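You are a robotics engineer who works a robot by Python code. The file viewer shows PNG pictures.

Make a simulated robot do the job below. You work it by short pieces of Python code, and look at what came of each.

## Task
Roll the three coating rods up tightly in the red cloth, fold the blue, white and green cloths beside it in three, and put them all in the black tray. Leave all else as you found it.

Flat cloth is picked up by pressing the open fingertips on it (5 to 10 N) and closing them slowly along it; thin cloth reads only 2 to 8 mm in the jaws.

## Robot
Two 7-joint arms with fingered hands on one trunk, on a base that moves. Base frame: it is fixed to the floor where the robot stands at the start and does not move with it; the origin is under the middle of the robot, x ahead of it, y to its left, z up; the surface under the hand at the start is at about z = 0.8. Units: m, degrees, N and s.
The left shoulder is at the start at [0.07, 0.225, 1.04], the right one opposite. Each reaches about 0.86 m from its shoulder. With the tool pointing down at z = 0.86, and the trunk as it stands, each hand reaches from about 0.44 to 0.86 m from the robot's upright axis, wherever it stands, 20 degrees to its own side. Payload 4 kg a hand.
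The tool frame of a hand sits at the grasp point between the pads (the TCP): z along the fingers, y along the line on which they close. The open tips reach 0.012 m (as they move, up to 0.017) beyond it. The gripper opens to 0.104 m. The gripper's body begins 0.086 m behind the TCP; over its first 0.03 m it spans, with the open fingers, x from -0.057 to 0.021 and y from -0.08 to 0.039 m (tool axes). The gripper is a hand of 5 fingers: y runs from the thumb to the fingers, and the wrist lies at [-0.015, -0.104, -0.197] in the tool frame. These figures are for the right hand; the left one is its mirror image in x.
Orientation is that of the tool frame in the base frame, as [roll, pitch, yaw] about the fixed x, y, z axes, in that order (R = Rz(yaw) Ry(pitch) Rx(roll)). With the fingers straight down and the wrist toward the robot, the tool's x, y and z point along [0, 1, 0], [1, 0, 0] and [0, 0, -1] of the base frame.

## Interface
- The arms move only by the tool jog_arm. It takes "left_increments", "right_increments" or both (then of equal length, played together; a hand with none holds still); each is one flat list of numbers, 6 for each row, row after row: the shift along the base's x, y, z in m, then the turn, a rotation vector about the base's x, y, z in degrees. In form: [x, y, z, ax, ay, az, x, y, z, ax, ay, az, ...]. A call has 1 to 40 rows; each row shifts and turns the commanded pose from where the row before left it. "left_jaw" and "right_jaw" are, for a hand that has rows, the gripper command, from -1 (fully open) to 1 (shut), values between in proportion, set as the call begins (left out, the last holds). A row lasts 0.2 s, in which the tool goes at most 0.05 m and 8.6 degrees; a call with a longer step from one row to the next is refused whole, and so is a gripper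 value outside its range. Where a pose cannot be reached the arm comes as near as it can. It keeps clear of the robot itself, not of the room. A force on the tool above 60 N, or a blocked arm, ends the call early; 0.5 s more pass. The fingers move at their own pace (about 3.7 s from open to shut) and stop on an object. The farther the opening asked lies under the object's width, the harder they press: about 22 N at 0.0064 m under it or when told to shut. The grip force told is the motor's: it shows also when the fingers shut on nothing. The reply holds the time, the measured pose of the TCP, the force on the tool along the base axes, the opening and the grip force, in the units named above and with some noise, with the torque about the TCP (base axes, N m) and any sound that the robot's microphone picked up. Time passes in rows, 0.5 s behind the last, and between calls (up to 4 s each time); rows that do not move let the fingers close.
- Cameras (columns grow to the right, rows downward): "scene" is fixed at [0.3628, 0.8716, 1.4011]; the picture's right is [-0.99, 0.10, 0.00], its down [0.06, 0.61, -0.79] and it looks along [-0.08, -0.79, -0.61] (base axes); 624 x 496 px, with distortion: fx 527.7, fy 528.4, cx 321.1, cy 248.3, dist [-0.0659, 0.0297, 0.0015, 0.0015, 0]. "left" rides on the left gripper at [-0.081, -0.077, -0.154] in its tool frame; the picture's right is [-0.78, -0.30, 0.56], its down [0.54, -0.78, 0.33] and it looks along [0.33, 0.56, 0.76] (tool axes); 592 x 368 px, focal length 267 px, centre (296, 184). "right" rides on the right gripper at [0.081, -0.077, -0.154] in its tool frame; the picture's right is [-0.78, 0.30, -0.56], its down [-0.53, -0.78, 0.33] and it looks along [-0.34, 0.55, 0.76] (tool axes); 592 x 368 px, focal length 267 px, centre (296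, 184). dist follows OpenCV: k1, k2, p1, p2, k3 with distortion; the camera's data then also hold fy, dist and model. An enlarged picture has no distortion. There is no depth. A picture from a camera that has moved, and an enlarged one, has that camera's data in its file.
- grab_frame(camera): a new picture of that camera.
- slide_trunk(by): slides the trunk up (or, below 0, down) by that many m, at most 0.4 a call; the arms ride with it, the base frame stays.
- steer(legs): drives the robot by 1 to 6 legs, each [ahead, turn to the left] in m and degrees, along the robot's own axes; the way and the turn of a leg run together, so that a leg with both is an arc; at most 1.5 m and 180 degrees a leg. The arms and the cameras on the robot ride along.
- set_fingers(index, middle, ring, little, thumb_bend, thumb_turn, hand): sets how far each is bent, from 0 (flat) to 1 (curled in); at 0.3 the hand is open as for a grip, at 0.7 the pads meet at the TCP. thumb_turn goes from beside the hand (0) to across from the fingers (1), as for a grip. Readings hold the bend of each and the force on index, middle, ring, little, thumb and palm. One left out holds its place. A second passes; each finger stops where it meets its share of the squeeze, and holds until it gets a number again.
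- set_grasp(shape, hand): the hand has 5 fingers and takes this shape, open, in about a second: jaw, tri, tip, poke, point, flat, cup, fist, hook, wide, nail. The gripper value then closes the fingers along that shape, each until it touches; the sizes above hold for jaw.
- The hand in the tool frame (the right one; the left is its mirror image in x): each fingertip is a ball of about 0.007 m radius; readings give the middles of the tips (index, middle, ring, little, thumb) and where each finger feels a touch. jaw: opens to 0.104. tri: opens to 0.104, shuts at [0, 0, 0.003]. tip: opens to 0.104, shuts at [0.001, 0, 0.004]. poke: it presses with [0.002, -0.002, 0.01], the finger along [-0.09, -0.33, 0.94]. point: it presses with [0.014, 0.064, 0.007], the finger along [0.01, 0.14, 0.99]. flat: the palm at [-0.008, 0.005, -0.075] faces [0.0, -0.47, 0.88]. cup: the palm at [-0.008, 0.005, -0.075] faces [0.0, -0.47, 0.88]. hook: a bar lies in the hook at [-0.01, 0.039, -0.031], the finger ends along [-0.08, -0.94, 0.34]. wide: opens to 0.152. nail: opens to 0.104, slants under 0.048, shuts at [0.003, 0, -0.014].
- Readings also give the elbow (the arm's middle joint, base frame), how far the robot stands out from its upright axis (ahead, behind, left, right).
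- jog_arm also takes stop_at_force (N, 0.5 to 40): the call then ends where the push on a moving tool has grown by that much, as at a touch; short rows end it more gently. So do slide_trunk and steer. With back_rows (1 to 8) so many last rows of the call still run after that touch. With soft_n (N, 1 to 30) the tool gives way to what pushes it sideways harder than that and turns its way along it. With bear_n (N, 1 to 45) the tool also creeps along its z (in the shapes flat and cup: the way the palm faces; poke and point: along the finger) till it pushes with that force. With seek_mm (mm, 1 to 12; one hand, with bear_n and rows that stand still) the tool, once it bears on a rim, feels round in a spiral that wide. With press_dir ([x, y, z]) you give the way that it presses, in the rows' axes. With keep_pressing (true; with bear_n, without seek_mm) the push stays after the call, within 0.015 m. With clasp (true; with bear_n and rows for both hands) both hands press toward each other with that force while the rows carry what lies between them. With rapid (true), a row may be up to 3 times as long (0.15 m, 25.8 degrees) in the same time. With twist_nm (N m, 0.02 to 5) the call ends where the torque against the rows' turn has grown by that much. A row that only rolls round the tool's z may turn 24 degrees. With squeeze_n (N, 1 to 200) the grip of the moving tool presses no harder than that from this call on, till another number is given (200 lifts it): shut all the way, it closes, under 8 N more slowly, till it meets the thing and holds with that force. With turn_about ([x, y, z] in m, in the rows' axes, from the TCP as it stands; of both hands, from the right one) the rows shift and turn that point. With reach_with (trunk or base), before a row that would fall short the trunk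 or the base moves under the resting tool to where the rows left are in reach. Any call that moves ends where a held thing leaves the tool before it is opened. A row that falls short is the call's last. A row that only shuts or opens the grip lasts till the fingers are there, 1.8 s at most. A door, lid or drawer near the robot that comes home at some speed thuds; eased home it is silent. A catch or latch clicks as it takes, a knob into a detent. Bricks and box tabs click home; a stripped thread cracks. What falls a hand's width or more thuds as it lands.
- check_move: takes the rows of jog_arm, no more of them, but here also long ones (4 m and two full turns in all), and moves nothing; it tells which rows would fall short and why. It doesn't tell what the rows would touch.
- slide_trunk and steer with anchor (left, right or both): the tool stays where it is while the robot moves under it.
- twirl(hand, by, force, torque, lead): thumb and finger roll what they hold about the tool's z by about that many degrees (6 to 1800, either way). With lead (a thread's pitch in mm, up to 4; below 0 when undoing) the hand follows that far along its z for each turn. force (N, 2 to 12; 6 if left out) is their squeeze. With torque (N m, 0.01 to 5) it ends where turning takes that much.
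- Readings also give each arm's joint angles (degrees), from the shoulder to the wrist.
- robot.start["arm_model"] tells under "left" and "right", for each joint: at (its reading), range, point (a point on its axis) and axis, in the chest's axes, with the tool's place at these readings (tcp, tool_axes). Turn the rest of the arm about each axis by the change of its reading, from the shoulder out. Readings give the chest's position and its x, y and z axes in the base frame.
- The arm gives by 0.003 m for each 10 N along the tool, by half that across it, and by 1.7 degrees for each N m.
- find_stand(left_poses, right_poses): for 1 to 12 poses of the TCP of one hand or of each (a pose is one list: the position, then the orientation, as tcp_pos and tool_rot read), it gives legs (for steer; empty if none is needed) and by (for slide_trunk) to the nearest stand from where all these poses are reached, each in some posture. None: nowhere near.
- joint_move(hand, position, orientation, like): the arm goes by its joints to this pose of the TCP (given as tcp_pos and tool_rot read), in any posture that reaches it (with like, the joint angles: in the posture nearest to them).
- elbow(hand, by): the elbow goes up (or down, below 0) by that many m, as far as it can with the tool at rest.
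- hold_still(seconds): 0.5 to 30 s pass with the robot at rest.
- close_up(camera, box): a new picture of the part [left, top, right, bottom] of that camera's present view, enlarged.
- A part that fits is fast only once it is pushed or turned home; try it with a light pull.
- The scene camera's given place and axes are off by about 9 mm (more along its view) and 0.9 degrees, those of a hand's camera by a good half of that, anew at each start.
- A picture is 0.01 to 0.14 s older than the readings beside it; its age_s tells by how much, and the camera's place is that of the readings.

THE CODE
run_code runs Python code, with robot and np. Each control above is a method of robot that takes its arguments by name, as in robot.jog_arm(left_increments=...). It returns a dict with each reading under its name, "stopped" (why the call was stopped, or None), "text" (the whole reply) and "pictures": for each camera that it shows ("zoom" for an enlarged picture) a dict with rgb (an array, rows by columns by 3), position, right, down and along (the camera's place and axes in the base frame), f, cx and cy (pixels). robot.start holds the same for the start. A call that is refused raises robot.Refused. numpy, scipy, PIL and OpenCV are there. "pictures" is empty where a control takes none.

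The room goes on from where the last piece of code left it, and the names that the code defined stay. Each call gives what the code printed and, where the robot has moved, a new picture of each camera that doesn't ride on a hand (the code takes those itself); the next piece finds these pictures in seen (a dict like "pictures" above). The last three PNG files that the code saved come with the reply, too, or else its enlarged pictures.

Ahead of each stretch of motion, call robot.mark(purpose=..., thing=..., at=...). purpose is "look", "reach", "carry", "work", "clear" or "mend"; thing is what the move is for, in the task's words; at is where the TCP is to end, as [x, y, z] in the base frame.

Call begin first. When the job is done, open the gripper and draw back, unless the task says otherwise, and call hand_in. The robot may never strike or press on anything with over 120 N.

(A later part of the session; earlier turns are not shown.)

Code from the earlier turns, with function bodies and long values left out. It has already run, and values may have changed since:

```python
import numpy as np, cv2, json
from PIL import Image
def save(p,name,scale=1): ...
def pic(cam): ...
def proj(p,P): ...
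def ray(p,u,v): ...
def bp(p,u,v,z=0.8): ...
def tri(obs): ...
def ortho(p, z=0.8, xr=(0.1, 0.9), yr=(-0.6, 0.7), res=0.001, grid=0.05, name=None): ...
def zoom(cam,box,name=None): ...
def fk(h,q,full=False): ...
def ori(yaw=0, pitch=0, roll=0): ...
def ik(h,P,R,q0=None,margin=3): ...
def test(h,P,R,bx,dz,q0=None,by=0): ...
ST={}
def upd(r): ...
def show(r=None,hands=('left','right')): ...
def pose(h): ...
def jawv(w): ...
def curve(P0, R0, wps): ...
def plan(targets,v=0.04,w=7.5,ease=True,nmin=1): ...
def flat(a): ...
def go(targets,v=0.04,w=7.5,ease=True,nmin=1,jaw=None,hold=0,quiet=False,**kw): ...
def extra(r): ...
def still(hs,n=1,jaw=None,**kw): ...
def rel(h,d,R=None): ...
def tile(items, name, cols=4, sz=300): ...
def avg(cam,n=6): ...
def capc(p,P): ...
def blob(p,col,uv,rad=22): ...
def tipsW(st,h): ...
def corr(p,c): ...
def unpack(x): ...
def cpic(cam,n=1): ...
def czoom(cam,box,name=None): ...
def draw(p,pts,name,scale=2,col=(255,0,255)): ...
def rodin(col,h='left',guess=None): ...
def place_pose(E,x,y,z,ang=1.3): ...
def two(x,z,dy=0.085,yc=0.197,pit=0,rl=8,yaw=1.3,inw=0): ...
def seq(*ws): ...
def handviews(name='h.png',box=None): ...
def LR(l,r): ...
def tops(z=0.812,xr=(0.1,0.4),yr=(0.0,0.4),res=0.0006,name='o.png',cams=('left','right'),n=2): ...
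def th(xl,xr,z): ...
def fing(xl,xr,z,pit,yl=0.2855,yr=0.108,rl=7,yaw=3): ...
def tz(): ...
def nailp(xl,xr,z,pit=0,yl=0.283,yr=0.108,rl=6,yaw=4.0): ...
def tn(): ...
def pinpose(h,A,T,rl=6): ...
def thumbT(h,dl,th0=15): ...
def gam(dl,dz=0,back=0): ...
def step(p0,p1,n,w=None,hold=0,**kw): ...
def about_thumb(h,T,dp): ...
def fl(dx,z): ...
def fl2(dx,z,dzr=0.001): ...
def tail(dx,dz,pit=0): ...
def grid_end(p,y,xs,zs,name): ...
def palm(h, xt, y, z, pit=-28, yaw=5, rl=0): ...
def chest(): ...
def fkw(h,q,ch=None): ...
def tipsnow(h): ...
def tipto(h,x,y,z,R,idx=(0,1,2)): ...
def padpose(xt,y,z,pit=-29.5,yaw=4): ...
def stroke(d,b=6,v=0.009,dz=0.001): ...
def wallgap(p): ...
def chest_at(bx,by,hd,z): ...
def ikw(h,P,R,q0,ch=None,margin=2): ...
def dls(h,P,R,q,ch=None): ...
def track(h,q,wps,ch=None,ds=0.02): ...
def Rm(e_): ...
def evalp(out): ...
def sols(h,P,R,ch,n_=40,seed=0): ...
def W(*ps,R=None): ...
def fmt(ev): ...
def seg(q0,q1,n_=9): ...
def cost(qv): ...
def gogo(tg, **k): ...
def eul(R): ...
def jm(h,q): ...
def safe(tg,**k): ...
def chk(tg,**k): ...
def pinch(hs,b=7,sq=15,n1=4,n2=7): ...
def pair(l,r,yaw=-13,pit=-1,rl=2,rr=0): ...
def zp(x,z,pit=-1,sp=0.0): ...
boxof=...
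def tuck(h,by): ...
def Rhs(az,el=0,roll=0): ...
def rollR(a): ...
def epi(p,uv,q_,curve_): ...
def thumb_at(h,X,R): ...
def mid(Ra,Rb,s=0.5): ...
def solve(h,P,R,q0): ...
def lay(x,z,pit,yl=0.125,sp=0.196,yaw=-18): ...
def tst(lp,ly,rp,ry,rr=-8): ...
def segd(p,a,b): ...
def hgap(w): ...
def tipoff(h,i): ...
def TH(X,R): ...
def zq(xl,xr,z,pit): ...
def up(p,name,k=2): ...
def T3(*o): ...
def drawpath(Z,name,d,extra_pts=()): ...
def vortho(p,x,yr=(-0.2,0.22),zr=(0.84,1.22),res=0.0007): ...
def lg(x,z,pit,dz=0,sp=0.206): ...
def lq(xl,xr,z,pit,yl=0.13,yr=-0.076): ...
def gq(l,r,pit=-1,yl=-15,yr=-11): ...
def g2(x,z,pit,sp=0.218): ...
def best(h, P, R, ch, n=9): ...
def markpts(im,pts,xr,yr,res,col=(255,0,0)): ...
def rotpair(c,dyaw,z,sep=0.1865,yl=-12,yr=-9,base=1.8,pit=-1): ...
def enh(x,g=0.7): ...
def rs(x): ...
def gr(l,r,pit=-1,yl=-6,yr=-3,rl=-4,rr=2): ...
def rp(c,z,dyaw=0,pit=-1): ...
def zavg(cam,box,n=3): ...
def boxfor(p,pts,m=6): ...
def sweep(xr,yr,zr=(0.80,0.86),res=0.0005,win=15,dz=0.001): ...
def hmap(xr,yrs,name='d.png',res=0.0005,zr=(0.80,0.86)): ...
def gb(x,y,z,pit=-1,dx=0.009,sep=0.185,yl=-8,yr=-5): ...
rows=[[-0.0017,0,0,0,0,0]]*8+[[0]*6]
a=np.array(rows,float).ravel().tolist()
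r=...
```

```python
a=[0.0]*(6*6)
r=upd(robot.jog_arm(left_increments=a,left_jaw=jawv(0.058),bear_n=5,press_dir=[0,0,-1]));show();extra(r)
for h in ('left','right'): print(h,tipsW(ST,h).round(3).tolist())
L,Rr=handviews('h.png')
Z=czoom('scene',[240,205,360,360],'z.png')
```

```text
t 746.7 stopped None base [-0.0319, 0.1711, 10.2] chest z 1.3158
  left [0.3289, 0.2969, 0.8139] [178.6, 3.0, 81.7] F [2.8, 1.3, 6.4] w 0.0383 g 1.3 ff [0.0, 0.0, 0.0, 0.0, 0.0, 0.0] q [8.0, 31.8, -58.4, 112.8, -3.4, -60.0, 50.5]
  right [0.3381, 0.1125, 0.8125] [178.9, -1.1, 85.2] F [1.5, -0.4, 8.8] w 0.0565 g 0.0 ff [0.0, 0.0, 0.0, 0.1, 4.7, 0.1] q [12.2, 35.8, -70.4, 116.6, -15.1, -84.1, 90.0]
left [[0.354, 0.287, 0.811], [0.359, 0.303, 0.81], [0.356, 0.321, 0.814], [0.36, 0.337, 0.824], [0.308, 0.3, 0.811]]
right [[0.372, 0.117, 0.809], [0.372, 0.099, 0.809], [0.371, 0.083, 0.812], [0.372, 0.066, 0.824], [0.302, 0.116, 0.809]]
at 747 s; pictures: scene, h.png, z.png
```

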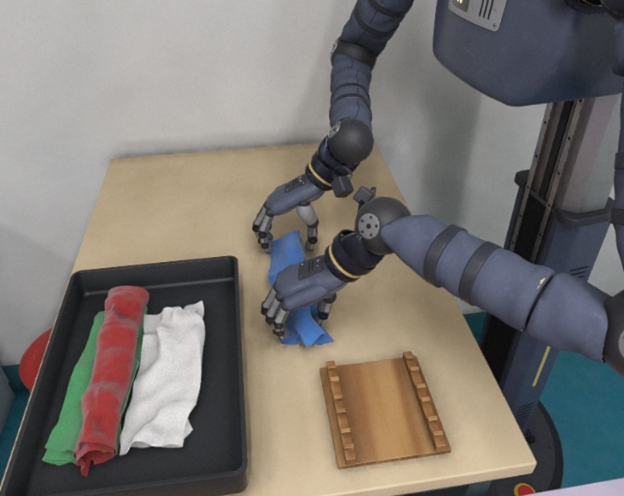

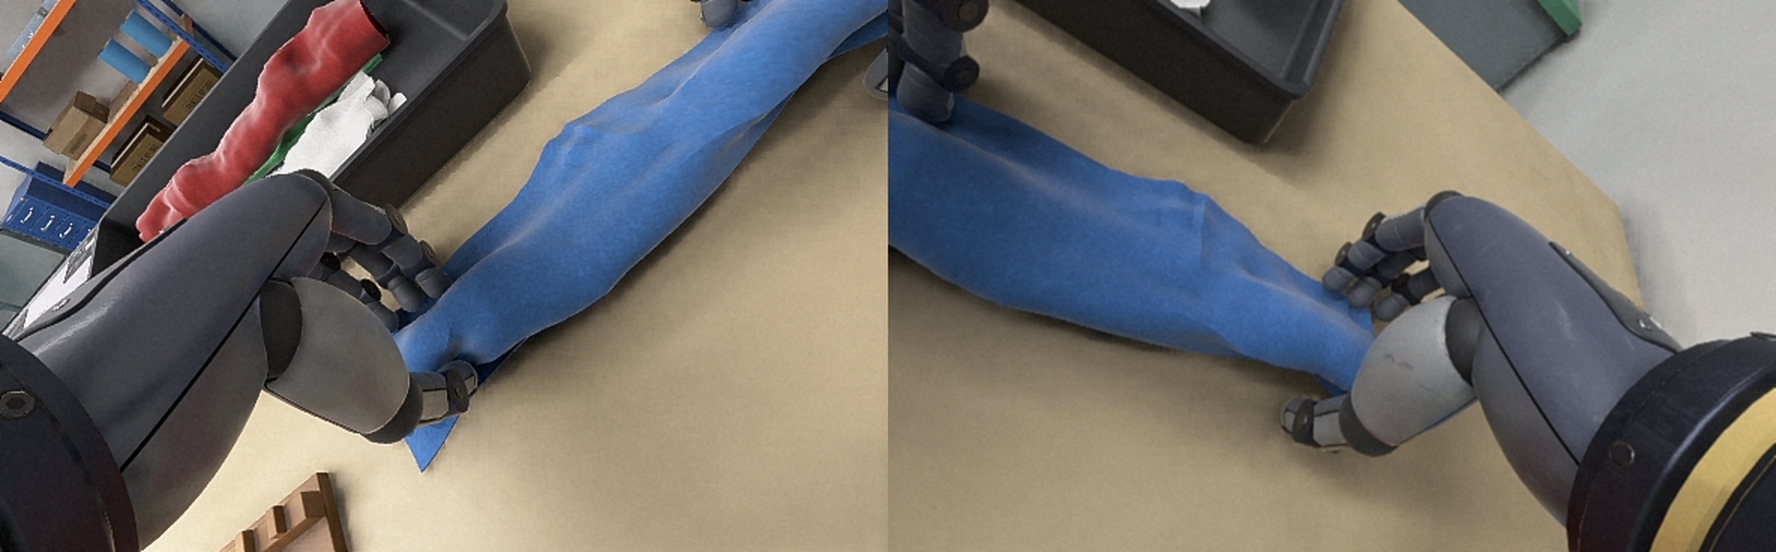

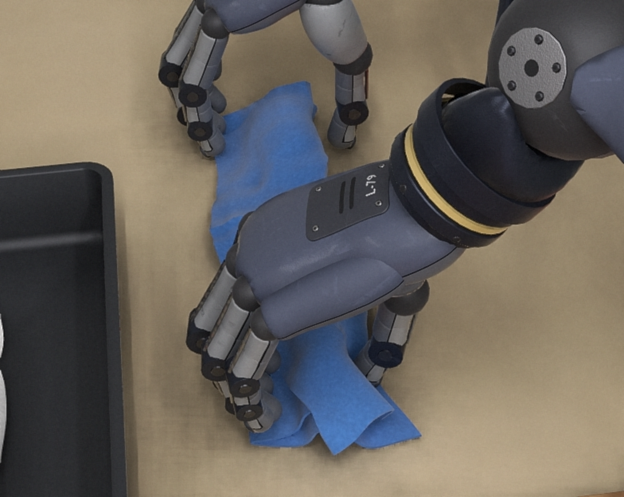

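```python
ws=[gb(0.333,0.205,0.83),gb(0.322,0.205,0.865)]
tg=seq(*ws)
if safe(tg):
    gogo(tg,v=0.015)
    L,Rr=handviews('h.png')
    xr=(0.26,0.41);yr=(0.04,0.36);res=0.0004
    a=ortho(L,0.808,xr,yr,res,grid=0.02);b=ortho(Rr,0.808,xr,yr,res,grid=0.02)
    Image.fromarray(np.vstack([a,b])).save('o.png')
    Z=czoom('scene',[240,205,360,360],'z.png')
```

```text
left er 0.000 mg 21 j4 wall 0.601 ez 1.03 ey 0.57..0.58 [  9.  34. -57. 123.  -0. -69.  50.]
right er 0.000 mg 17 j4 wall 0.050 ez 1.05 ey -0.20..-0.20 [ 13.  37. -69. 127. -13. -93.  87.]
every row is in reach
t 748.2 stopped None base [-0.0319, 0.1711, 10.2] chest z 1.3157
  left [0.3168, 0.2981, 0.8618] [179.3, 2.9, 82.2] F [0.8, 0.3, -0.9] w 0.0569 g 0.0 ff [0.0, 0.0, 0.0, 0.1, 0.1, 0.0] q [8.3, 33.5, -56.9, 122.6, -0.7, -69.0, 49.2]
  right [0.3261, 0.112, 0.8611] [179.0, -0.9, 85.2] F [0.1, 0.0, -0.7] w 0.0553 g 0.0 ff [0.1, 0.1, 0.0, 0.0, 0.1, 0.0] q [12.1, 36.6, -68.8, 126.3, -14.0, -92.5, 86.5]
at 748 s; pictures: scene, h.png, o.png, z.png
```

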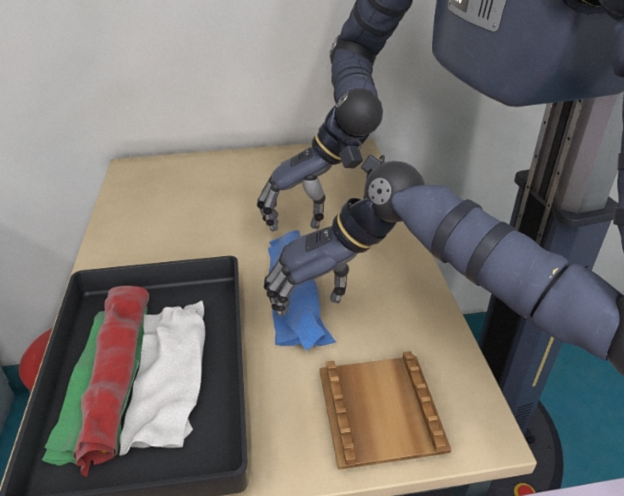

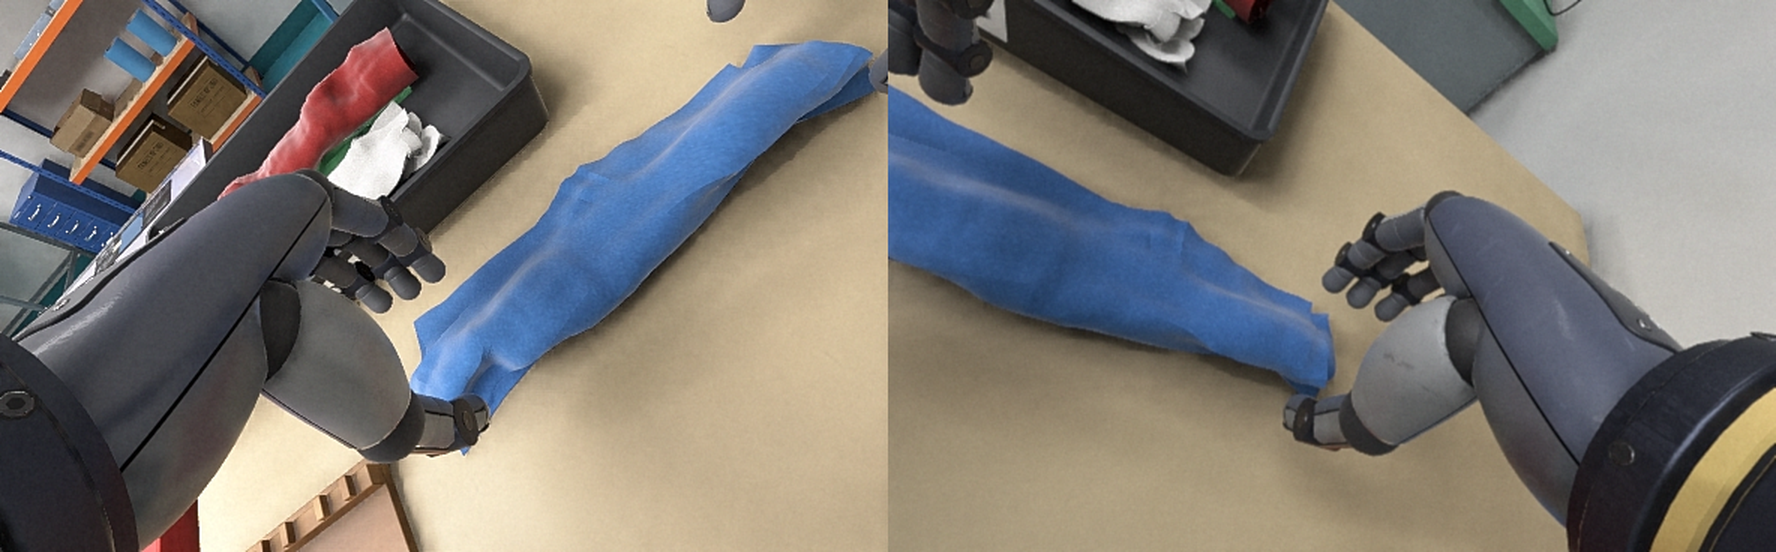

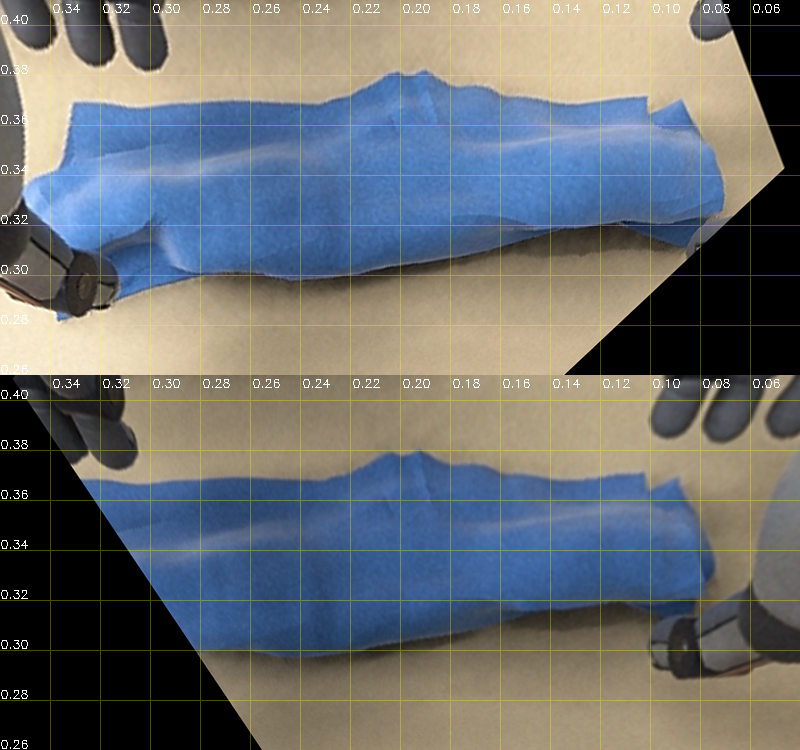

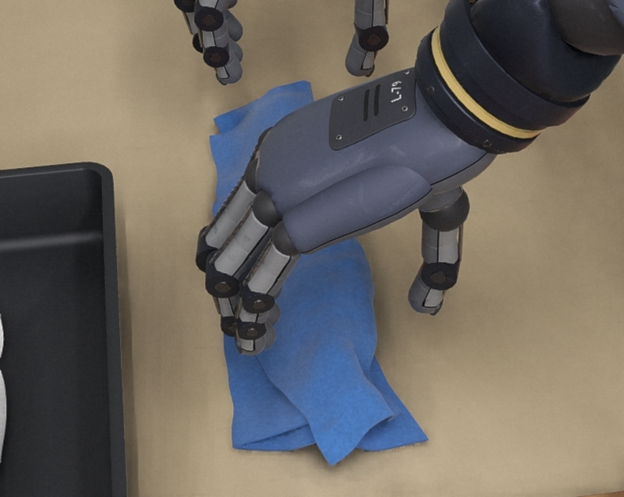

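```python
b=czoom('left',boxof(L,[0.325,0.13,0.815],75))
c=czoom('right',boxof(Rr,[0.325,0.125,0.815],80))
d=czoom('left',boxof(L,[0.315,0.29,0.815],80))
e=czoom('right',boxof(Rr,[0.315,0.215,0.815],80))
def rs(x): return cv2.resize(enh(x['rgb'],0.8),(888,552),interpolation=cv2.INTER_CUBIC)
Image.fromarray(np.vstack([np.hstack([rs(b),rs(c)]),np.hstack([rs(d),rs(e)])])).save('z2.png')
Z=czoom('scene',[265,305,345,365],'z.png')
```

```text
at 748 s; pictures: z2.png, z.png
```

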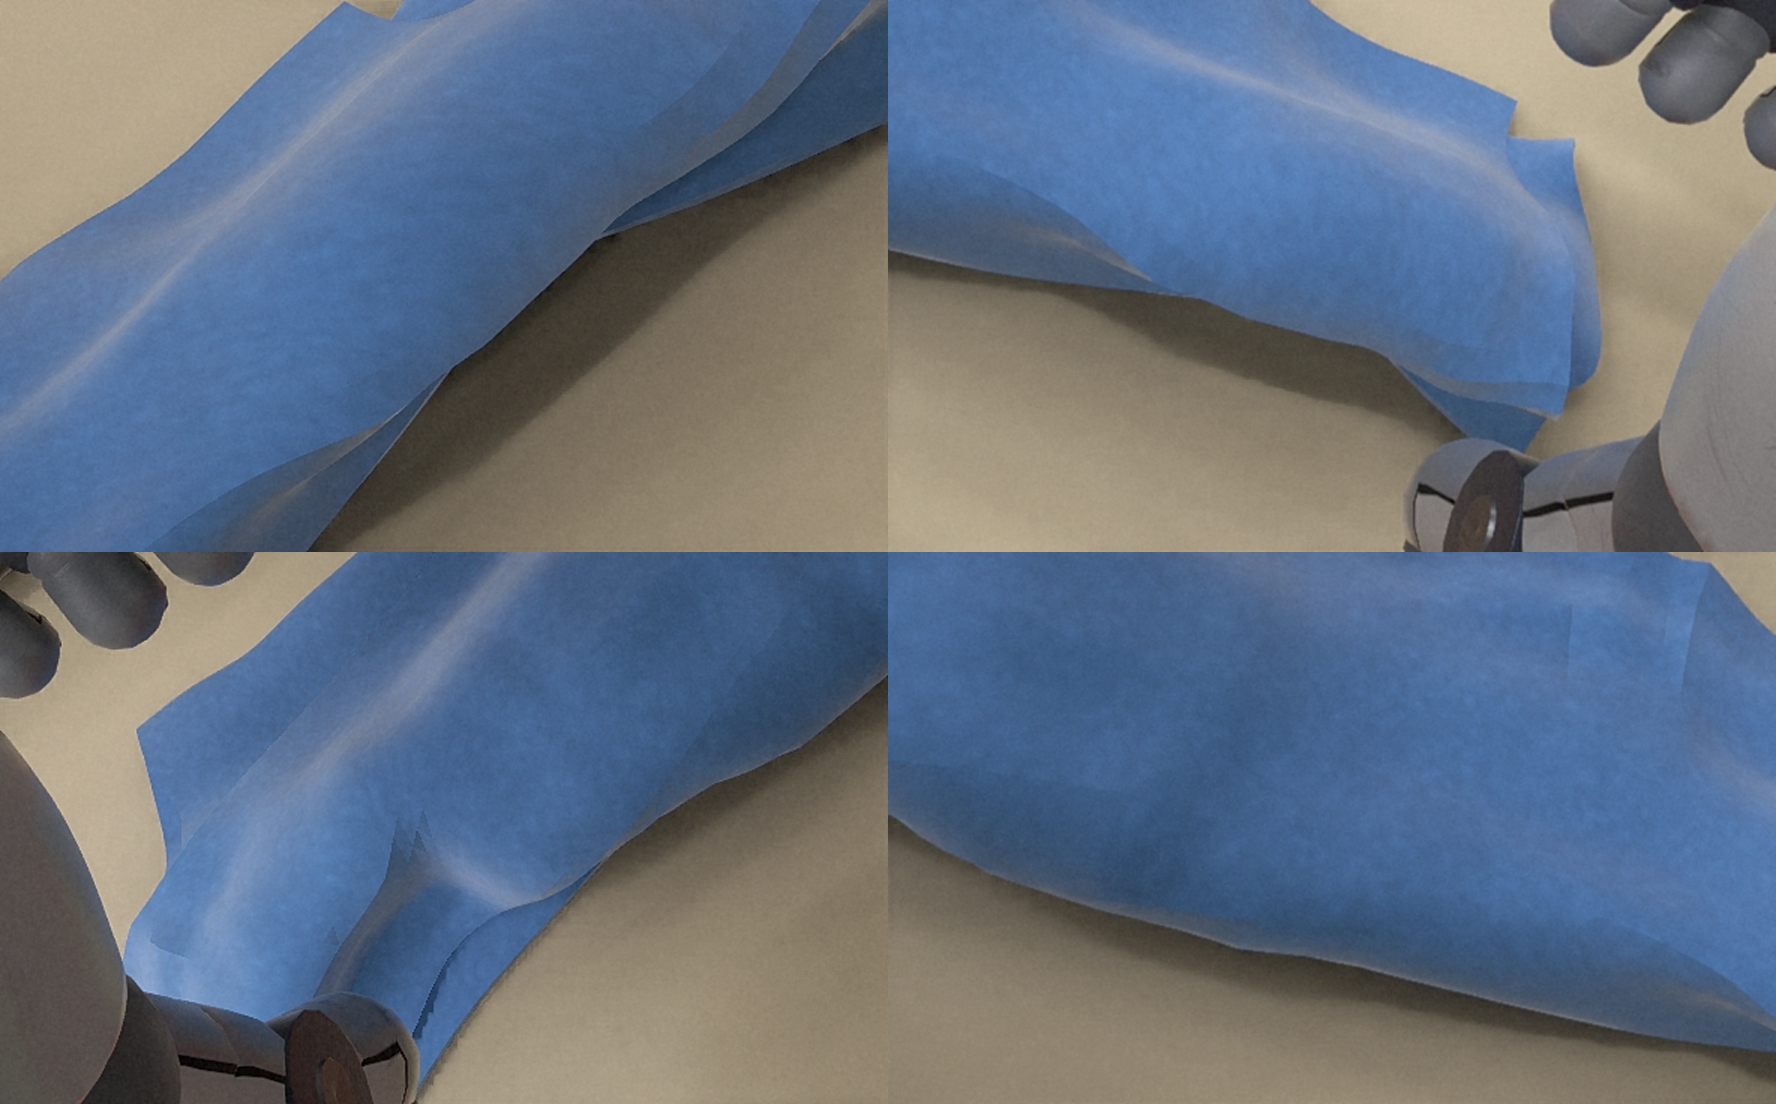

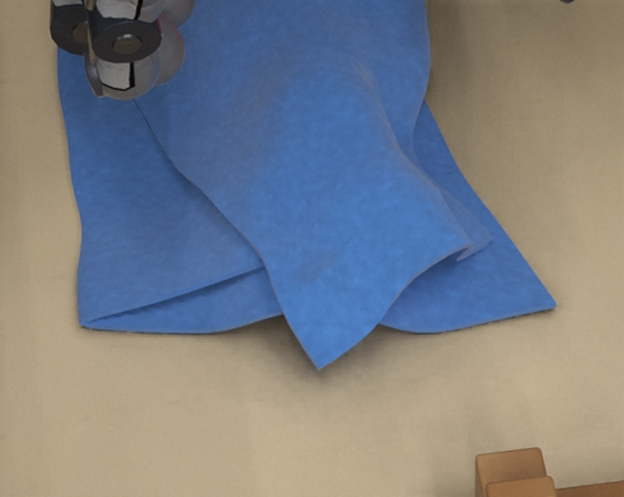

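```python
def atthumb(h,xy,z,w,yaw,pit=-1):
    R=ori(yaw,pit,-3 if h=='left' else 1)
    off=R@np.array([0,-(w/2+0.0078),0.003])
    P=np.array([xy[0]-off[0],xy[1]-off[1],z]);return (P,R)
def tipsat(h,pr,w):
    s=-1 if h=='left' else 1
    T=np.array([[s*0.006,w/2+0.007,0.0035],[-s*0.011,w/2+0.007,0.004],[-s*0.0275,w/2+0.008,0],[0,-(w/2+0.0078),0.003]])
    return pr[0]+T@pr[1].T
wl,wr=0.026,0.034
g0=LR(atthumb('left',(0.298,0.311),0.845,wl,-6),atthumb('right',(0.3145,0.089),0.845,wr,8))
g1=LR(atthumb('left',(0.298,0.311),0.817,wl,-6),atthumb('right',(0.3145,0.089),0.817,wr,8))
print(g1['left'][0],g1['right'][0],hgap(g1))
xr=(0.26,0.41);yr=(0.04,0.36);res=0.0003
a=ortho(L,0.805,xr,yr,res,grid=0.02);b=ortho(Rr,0.805,xr,yr,res,grid=0.02)
for im in (a,b):
    markpts(im,tipsat('left',g1['left'],wl),xr,yr,res);markpts(im,tipsat('right',g1['right'],wr),xr,yr,res)
Image.fromarray(np.vstack([a,b])).save('o.png')
tg=seq(g0,g1);print(safe(tg))
```

```text
[0.31864923 0.30900663 0.817     ] [0.3390114  0.09238436 0.817     ] [0.056 0.126 0.122]
left er 0.000 mg 23 j4 wall 0.605 ez 1.03 ey 0.58..0.58 [  6.  33. -57. 115.  -4. -61.  52.]
right er 0.000 mg 18 j4 wall 0.010 ez 1.06 ey -0.25..-0.22 [ 13.  44. -71. 120. -12. -73.  83.]
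every row is in reach
False
at 748 s; pictures: scene, o.png
```

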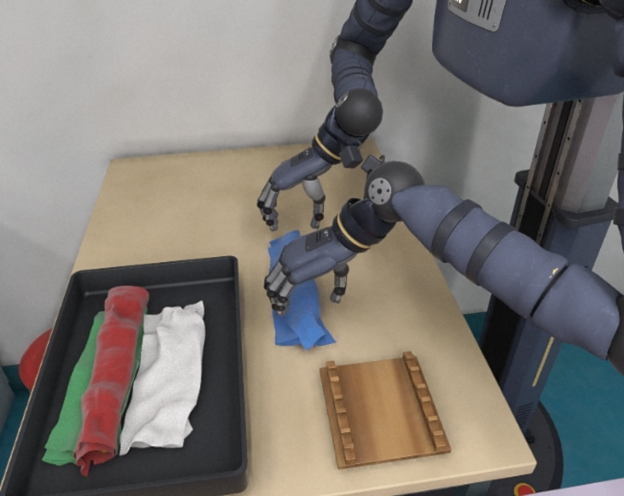

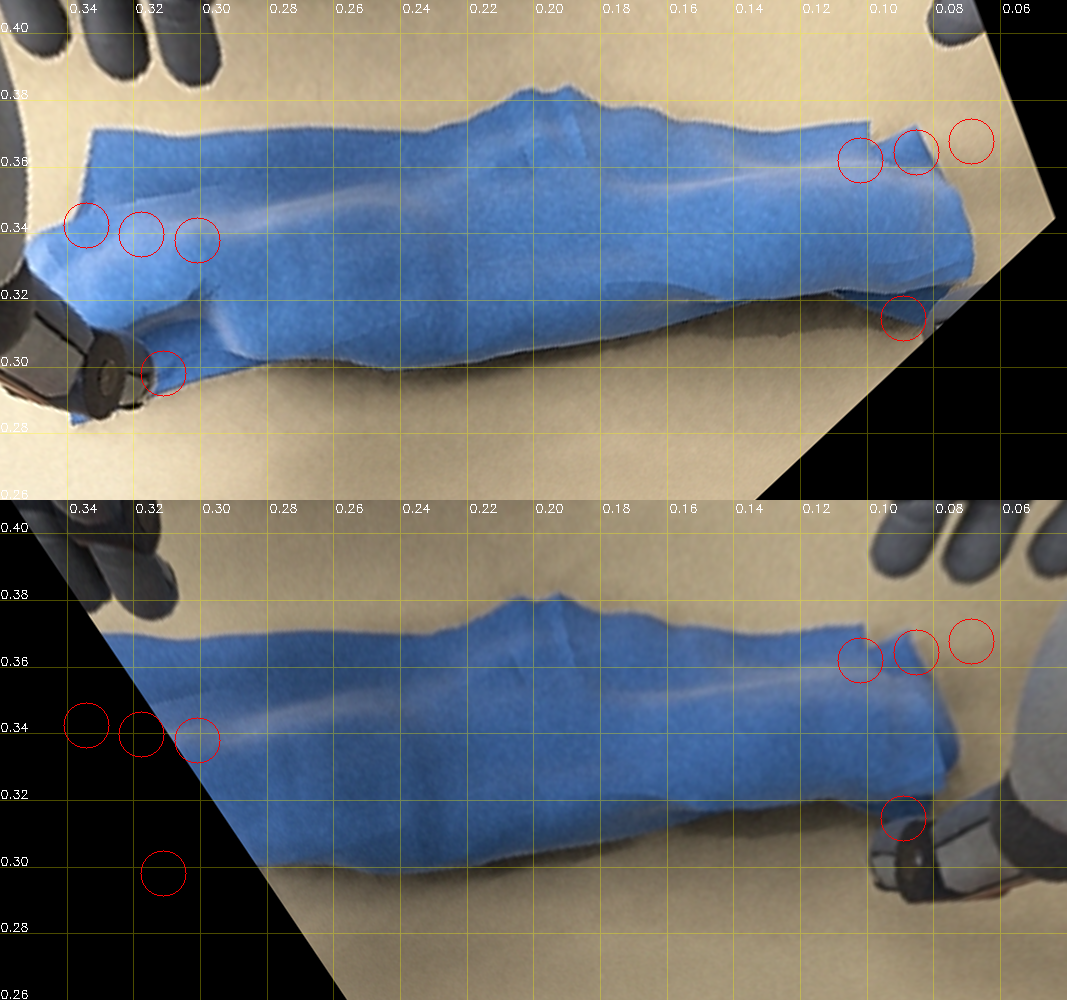

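```python
show();print(ST['right_elbow'])
g0=LR(atthumb('left',(0.298,0.311),0.845,wl,-6),atthumb('right',(0.317,0.091),0.845,wr,5))
g1=LR(atthumb('left',(0.298,0.311),0.816,wl,-6),atthumb('right',(0.317,0.091),0.816,wr,5))
tg=seq(g0,g1)
if not safe(tg):
    robot.mark(purpose='mend',thing='blue cloth',at=g1['right'][0].round(3).tolist())
    tuck('right',-0.04)
    print(safe(tg))
```

```text
t 748.2 stopped None base [-0.0319, 0.1711, 10.2] chest z 1.3157
  left [0.3168, 0.2981, 0.8618] [179.3, 2.9, 82.2] F [0.8, 0.3, -0.9] w 0.0569 g 0.0 ff [0.0, 0.0, 0.0, 0.1, 0.1, 0.0] q [8.3, 33.5, -56.9, 122.6, -0.7, -69.0, 49.2]
  right [0.3261, 0.112, 0.8611] [179.0, -0.9, 85.2] F [0.1, 0.0, -0.7] w 0.0553 g 0.0 ff [0.1, 0.1, 0.0, 0.0, 0.1, 0.0] q [12.1, 36.6, -68.8, 126.3, -14.0, -92.5, 86.5]
[0.176, -0.205, 1.047]
left er 0.000 mg 23 j4 wall 0.605 ez 1.03 ey 0.58..0.58 [  6.  33. -57. 115.  -4. -61.  52.]
right er 0.000 mg 18 j4 wall 0.016 ez 1.06 ey -0.24..-0.22 [ 13.  43. -70. 120. -12. -75.  84.]
every row is in reach
at 748 s; pictures: scene
```

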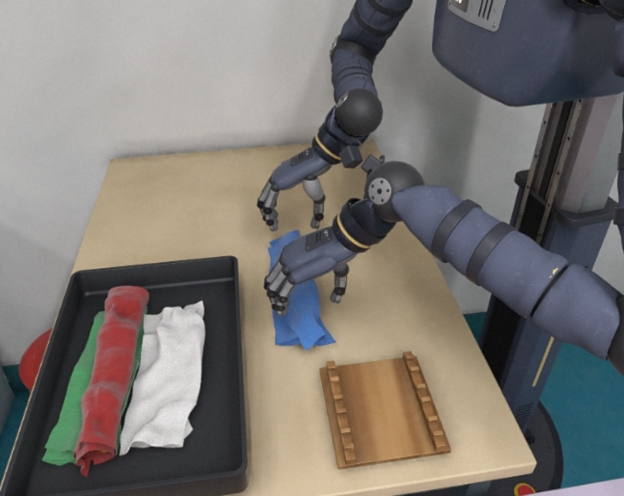

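```python
robot.mark(purpose='mend',thing='blue cloth',at=g1['right'][0].round(3).tolist())
tuck('right',-0.04)
ok=safe(tg)
if ok:
    gogo(seq(g0),v=0.012,hold=2,jaw={'left':jawv(wl),'right':jawv(wr)})
    gogo(seq(g1),v=0.012)
    still(['left','right'],4,bear_n=5,press_dir=[0,0,-1])
    print(ST['right_elbow'])
    for h in ('left','right'): print(h,tipsW(ST,h).round(3).tolist())
    L,Rr=handviews('h.png')
    Z=czoom('scene',[240,205,360,360],'z.png')
```

```text
right elbow [0.075, -0.17, 1.013] [-8.1, 25.5, -46.3, 126.3, -23.1, -85.6, 65.9]
left er 0.000 mg 23 j4 wall 0.605 ez 1.03 ey 0.58..0.58 [  6.  33. -57. 115.  -4. -61.  52.]
right er 0.000 mg 18 j4 wall 0.049 ez 1.02 ey -0.21..-0.19 [ -8.  33. -45. 119. -16. -70.  64.]
every row is in reach
t 750.9 stopped None base [-0.0319, 0.1711, 10.2] chest z 1.3157
  left [0.3194, 0.309, 0.8445] [179.0, 2.9, 83.8] F [0.7, -0.3, 1.0] w 0.0277 g 0.1 ff [0.1, 0.0, 0.0, 0.1, 0.0, 0.1] q [6.8, 34.1, -56.1, 119.9, -2.2, -65.7, 50.8]
  right [0.3419, 0.093, 0.845] [179.1, -1.1, 94.7] F [-0.8, 1.1, 1.3] w 0.0337 g 0.1 ff [0.1, 0.1, 0.0, 0.0, 0.0, 0.0] q [-7.0, 33.5, -44.6, 124.7, -14.6, -74.5, 62.0]
t 752.1 stopped None base [-0.0319, 0.1711, 10.2] chest z 1.3157
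  left [0.3185, 0.3089, 0.8163] [179.0, 3.0, 83.8] F [1.1, 0.8, 1.1] w 0.0277 g 0.0 ff [0.1, 0.0, 0.0, 0.1, 0.0, 0.0] q [6.1, 33.6, -57.3, 115.1, -4.4, -61.1, 52.3]
  right [0.3418, 0.0932, 0.8159] [179.0, -1.1, 95.2] F [-1.4, 0.1, 1.4] w 0.0337 g 0.1 ff [0.1, 0.0, 0.1, 0.0, 0.0, 0.1] q [-7.7, 32.8, -45.1, 119.5, -16.3, -69.3, 63.4]
t 753.4 stopped None base [-0.0319, 0.1711, 10.2] chest z 1.3158
  left [0.319, 0.3083, 0.8156] [178.8, 3.0, 83.8] F [1.2, 0.4, 5.0] w 0.0257 g 0.1 ff [0.0, 0.1, 0.1, 0.1, 0.0, 0.1] q [6.0, 33.4, -57.3, 114.8, -4.6, -60.8, 52.4]
  right [0.3418, 0.0932, 0.8139] [178.9, -1.2, 95.2] F [-1.2, 0.3, 4.9] w 0.0337 g 0.2 ff [0.0, 0.0, 0.1, 0.0, 0.0, 0.1] q [-7.9, 32.7, -45.1, 119.1, -16.6, -68.8, 63.6]
[0.085, -0.206, 1.031]
left [[0.338, 0.3, 0.813], [0.34, 0.317, 0.811], [0.343, 0.334, 0.815], [0.345, 0.35, 0.826], [0.299, 0.31, 0.812]]
right [[0.365, 0.102, 0.811], [0.367, 0.085, 0.809], [0.369, 0.067, 0.814], [0.373, 0.053, 0.826], [0.317, 0.091, 0.81]]
at 753 s; pictures: scene, h.png, z.png
```

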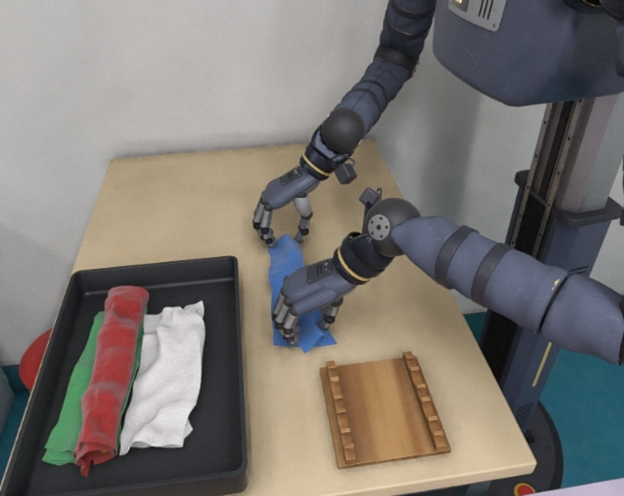

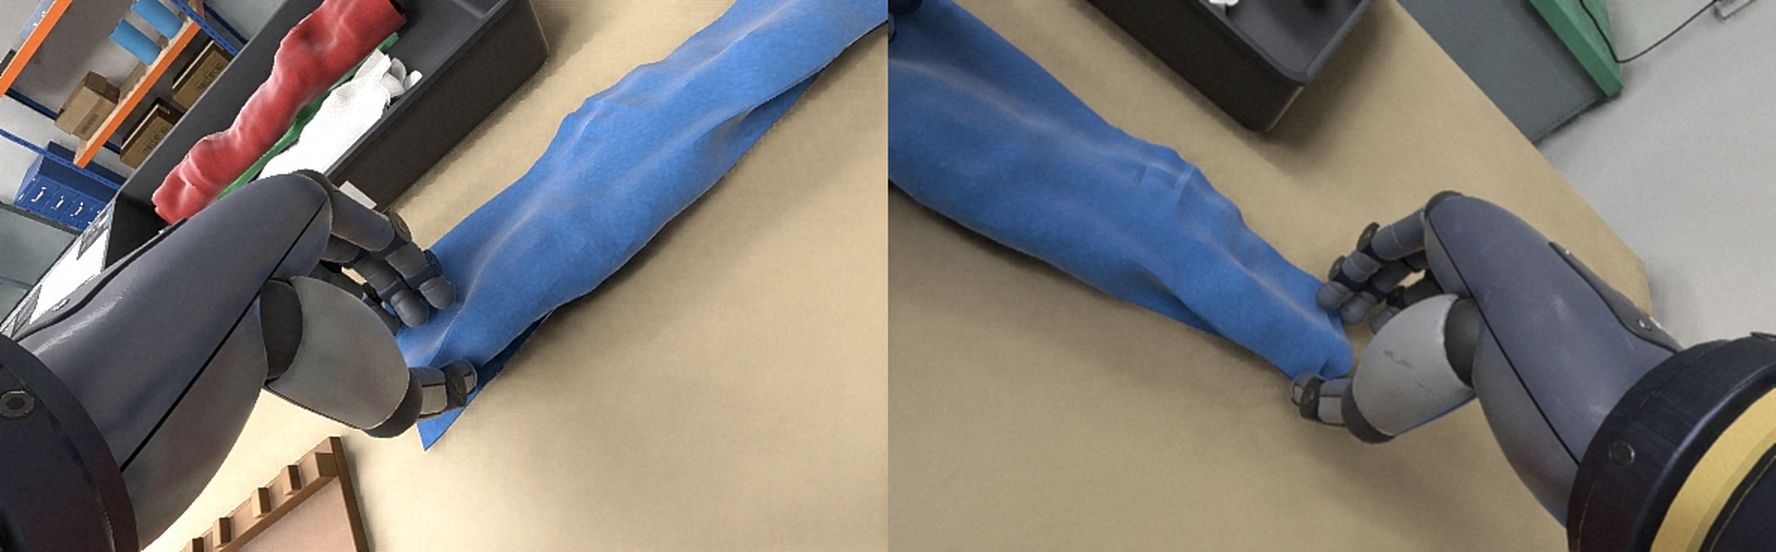

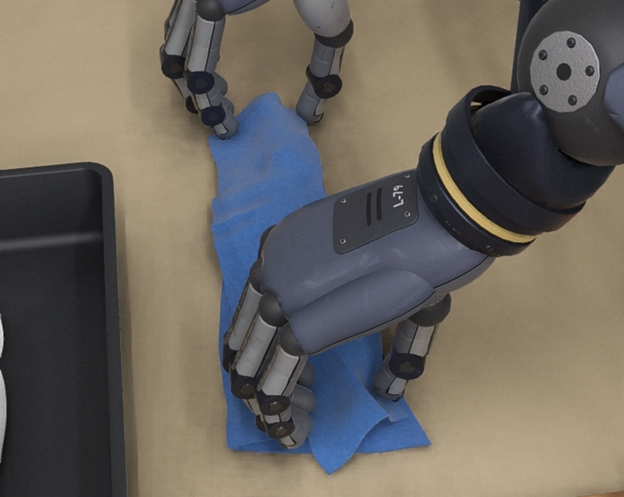

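```python
c=czoom('right',boxof(Rr,[0.325,0.098,0.81],60))
Z=czoom('scene',[268,215,328,265])
Image.fromarray(np.hstack([cv2.resize(enh(c['rgb'],0.75),(798,496)),enh(Z['rgb'],0.85)])).save('z2.png')
```

```text
Traceback (most recent call last):
  File "code284", line 3, in <module>
    Image.fromarray(np.hstack([cv2.resize(enh(c['rgb'],0.75),(798,496)),enh(Z['rgb'],0.85)])).save('z2.png')
                    ~~~~~~~~~^^^^^^^^^^^^^^^^^^^^^^^^^^^^^^^^^^^^^^^^^^^^^^^^^^^^^^^^^^^^^^^
ValueError: all the input array dimensions except for the concatenation axis must match exactly, but along dimension 0, the array at index 0 has size 496 and the array at index 1 has size 497
at 753 s; pictures: 1549_zoom.png, 1550_zoom.png
```

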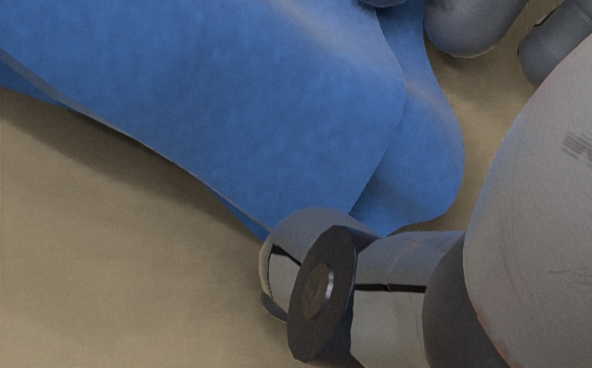

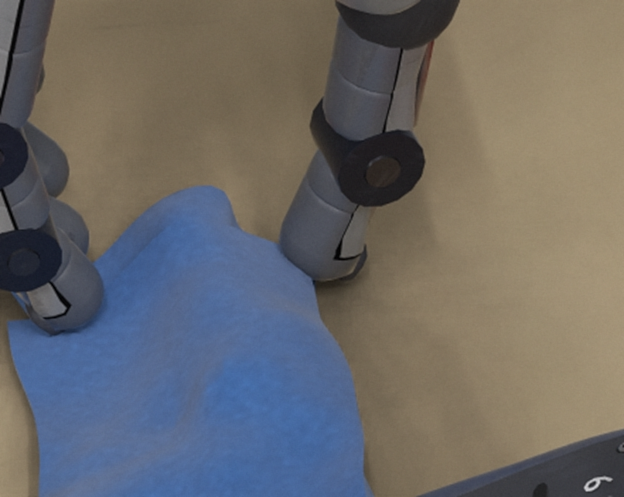

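```python
al=np.array([[0.0018,0,0,0,0,0]]*6+[[0]*6]*2,float).ravel().tolist()
ar=np.array([[-0.0023,0,0,0,0,0]]*6+[[0]*6]*2,float).ravel().tolist()
r=upd(robot.jog_arm(left_increments=al,right_increments=ar,left_jaw=jawv(0.05),right_jaw=jawv(0.062),bear_n=5,press_dir=[0,0,-1]));show();extra(r)
for h in ('left','right'): print(h,tipsW(ST,h).round(3).tolist())
L,Rr=handviews('h.png')
Z=czoom('scene',[240,205,360,360],'z.png')
```

```text
t 755.5 stopped None base [-0.0319, 0.1711, 10.2] chest z 1.3157
  left [0.3297, 0.308, 0.8153] [178.6, 3.3, 84.1] F [-0.1, -0.6, 4.5] w 0.0506 g 0.0 ff [0.1, 0.1, 0.0, 0.0, 0.0, 0.0] q [7.1, 32.6, -56.8, 113.4, -3.5, -60.3, 51.9]
  right [0.3284, 0.0935, 0.8129] [178.4, -1.3, 95.1] F [1.3, -0.6, 5.6] w 0.0625 g 0.1 ff [0.0, 0.1, 0.0, 0.1, 0.2, 0.0] q [-10.0, 32.8, -45.6, 120.1, -19.3, -68.6, 64.8]
left [[0.36, 0.299, 0.812], [0.362, 0.315, 0.811], [0.365, 0.332, 0.815], [0.368, 0.348, 0.826], [0.297, 0.312, 0.812]]
right [[0.365, 0.103, 0.81], [0.366, 0.086, 0.81], [0.369, 0.068, 0.813], [0.373, 0.056, 0.826], [0.29, 0.09, 0.81]]
at 755 s; pictures: scene, h.png, z.png
```

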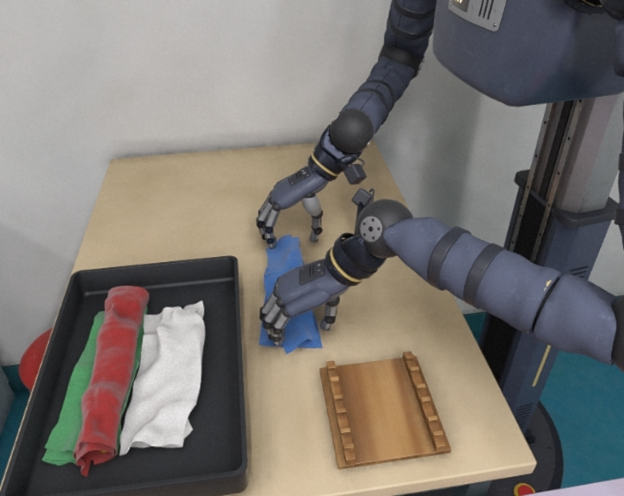

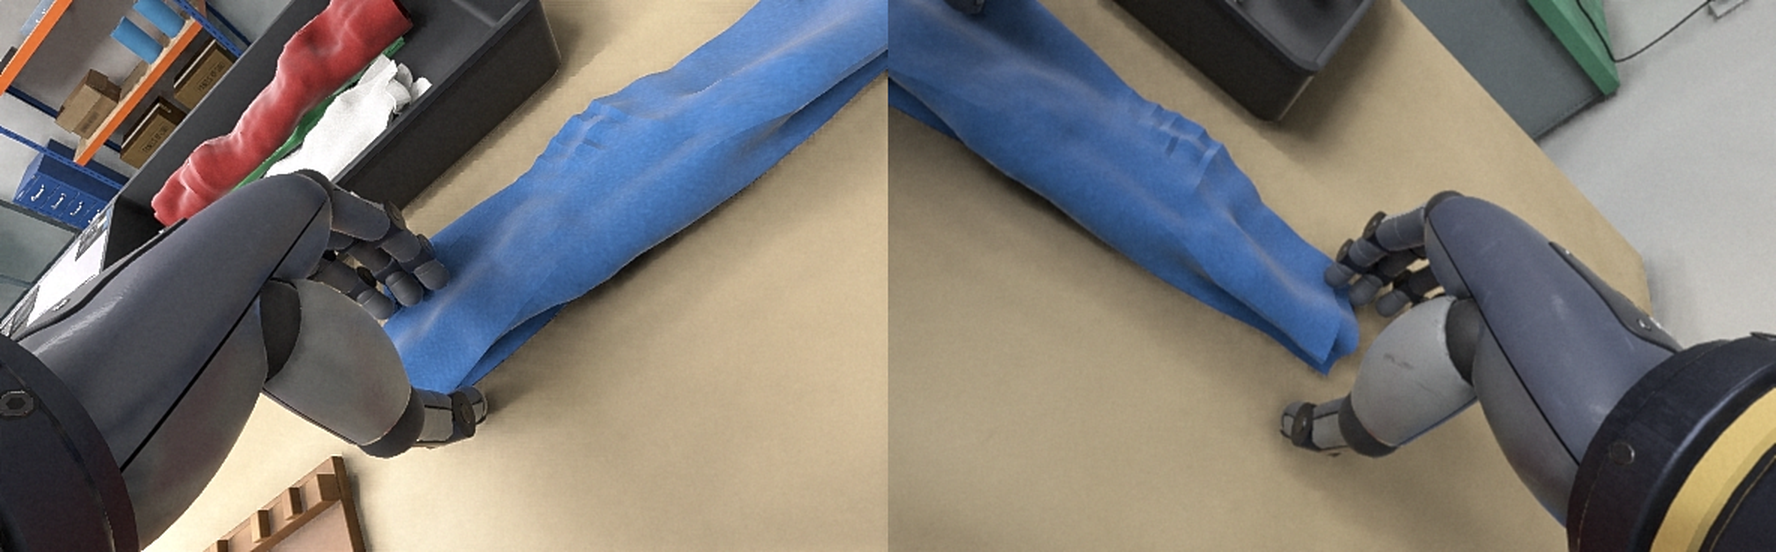

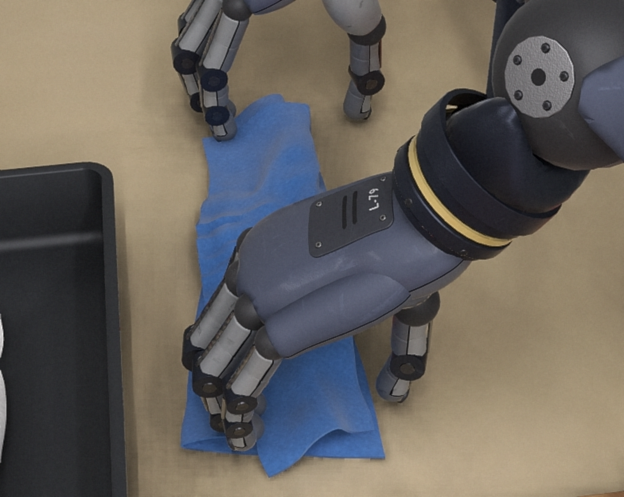

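```python
xr=(0.27,0.42);yr=(0.05,0.36);res=0.0003
a=ortho(L,0.806,xr,yr,res,grid=0.02);b=ortho(Rr,0.806,xr,yr,res,grid=0.02)
Image.fromarray(np.vstack([a,b])).save('o.png')
c=czoom('right',boxof(Rr,[0.34,0.125,0.81],95))
d=czoom('left',boxof(L,[0.33,0.28,0.81],95))
Image.fromarray(np.hstack([rs(d),rs(c)])).save('z2.png')
```

```text
at 755 s; pictures: o.png, z2.png
```

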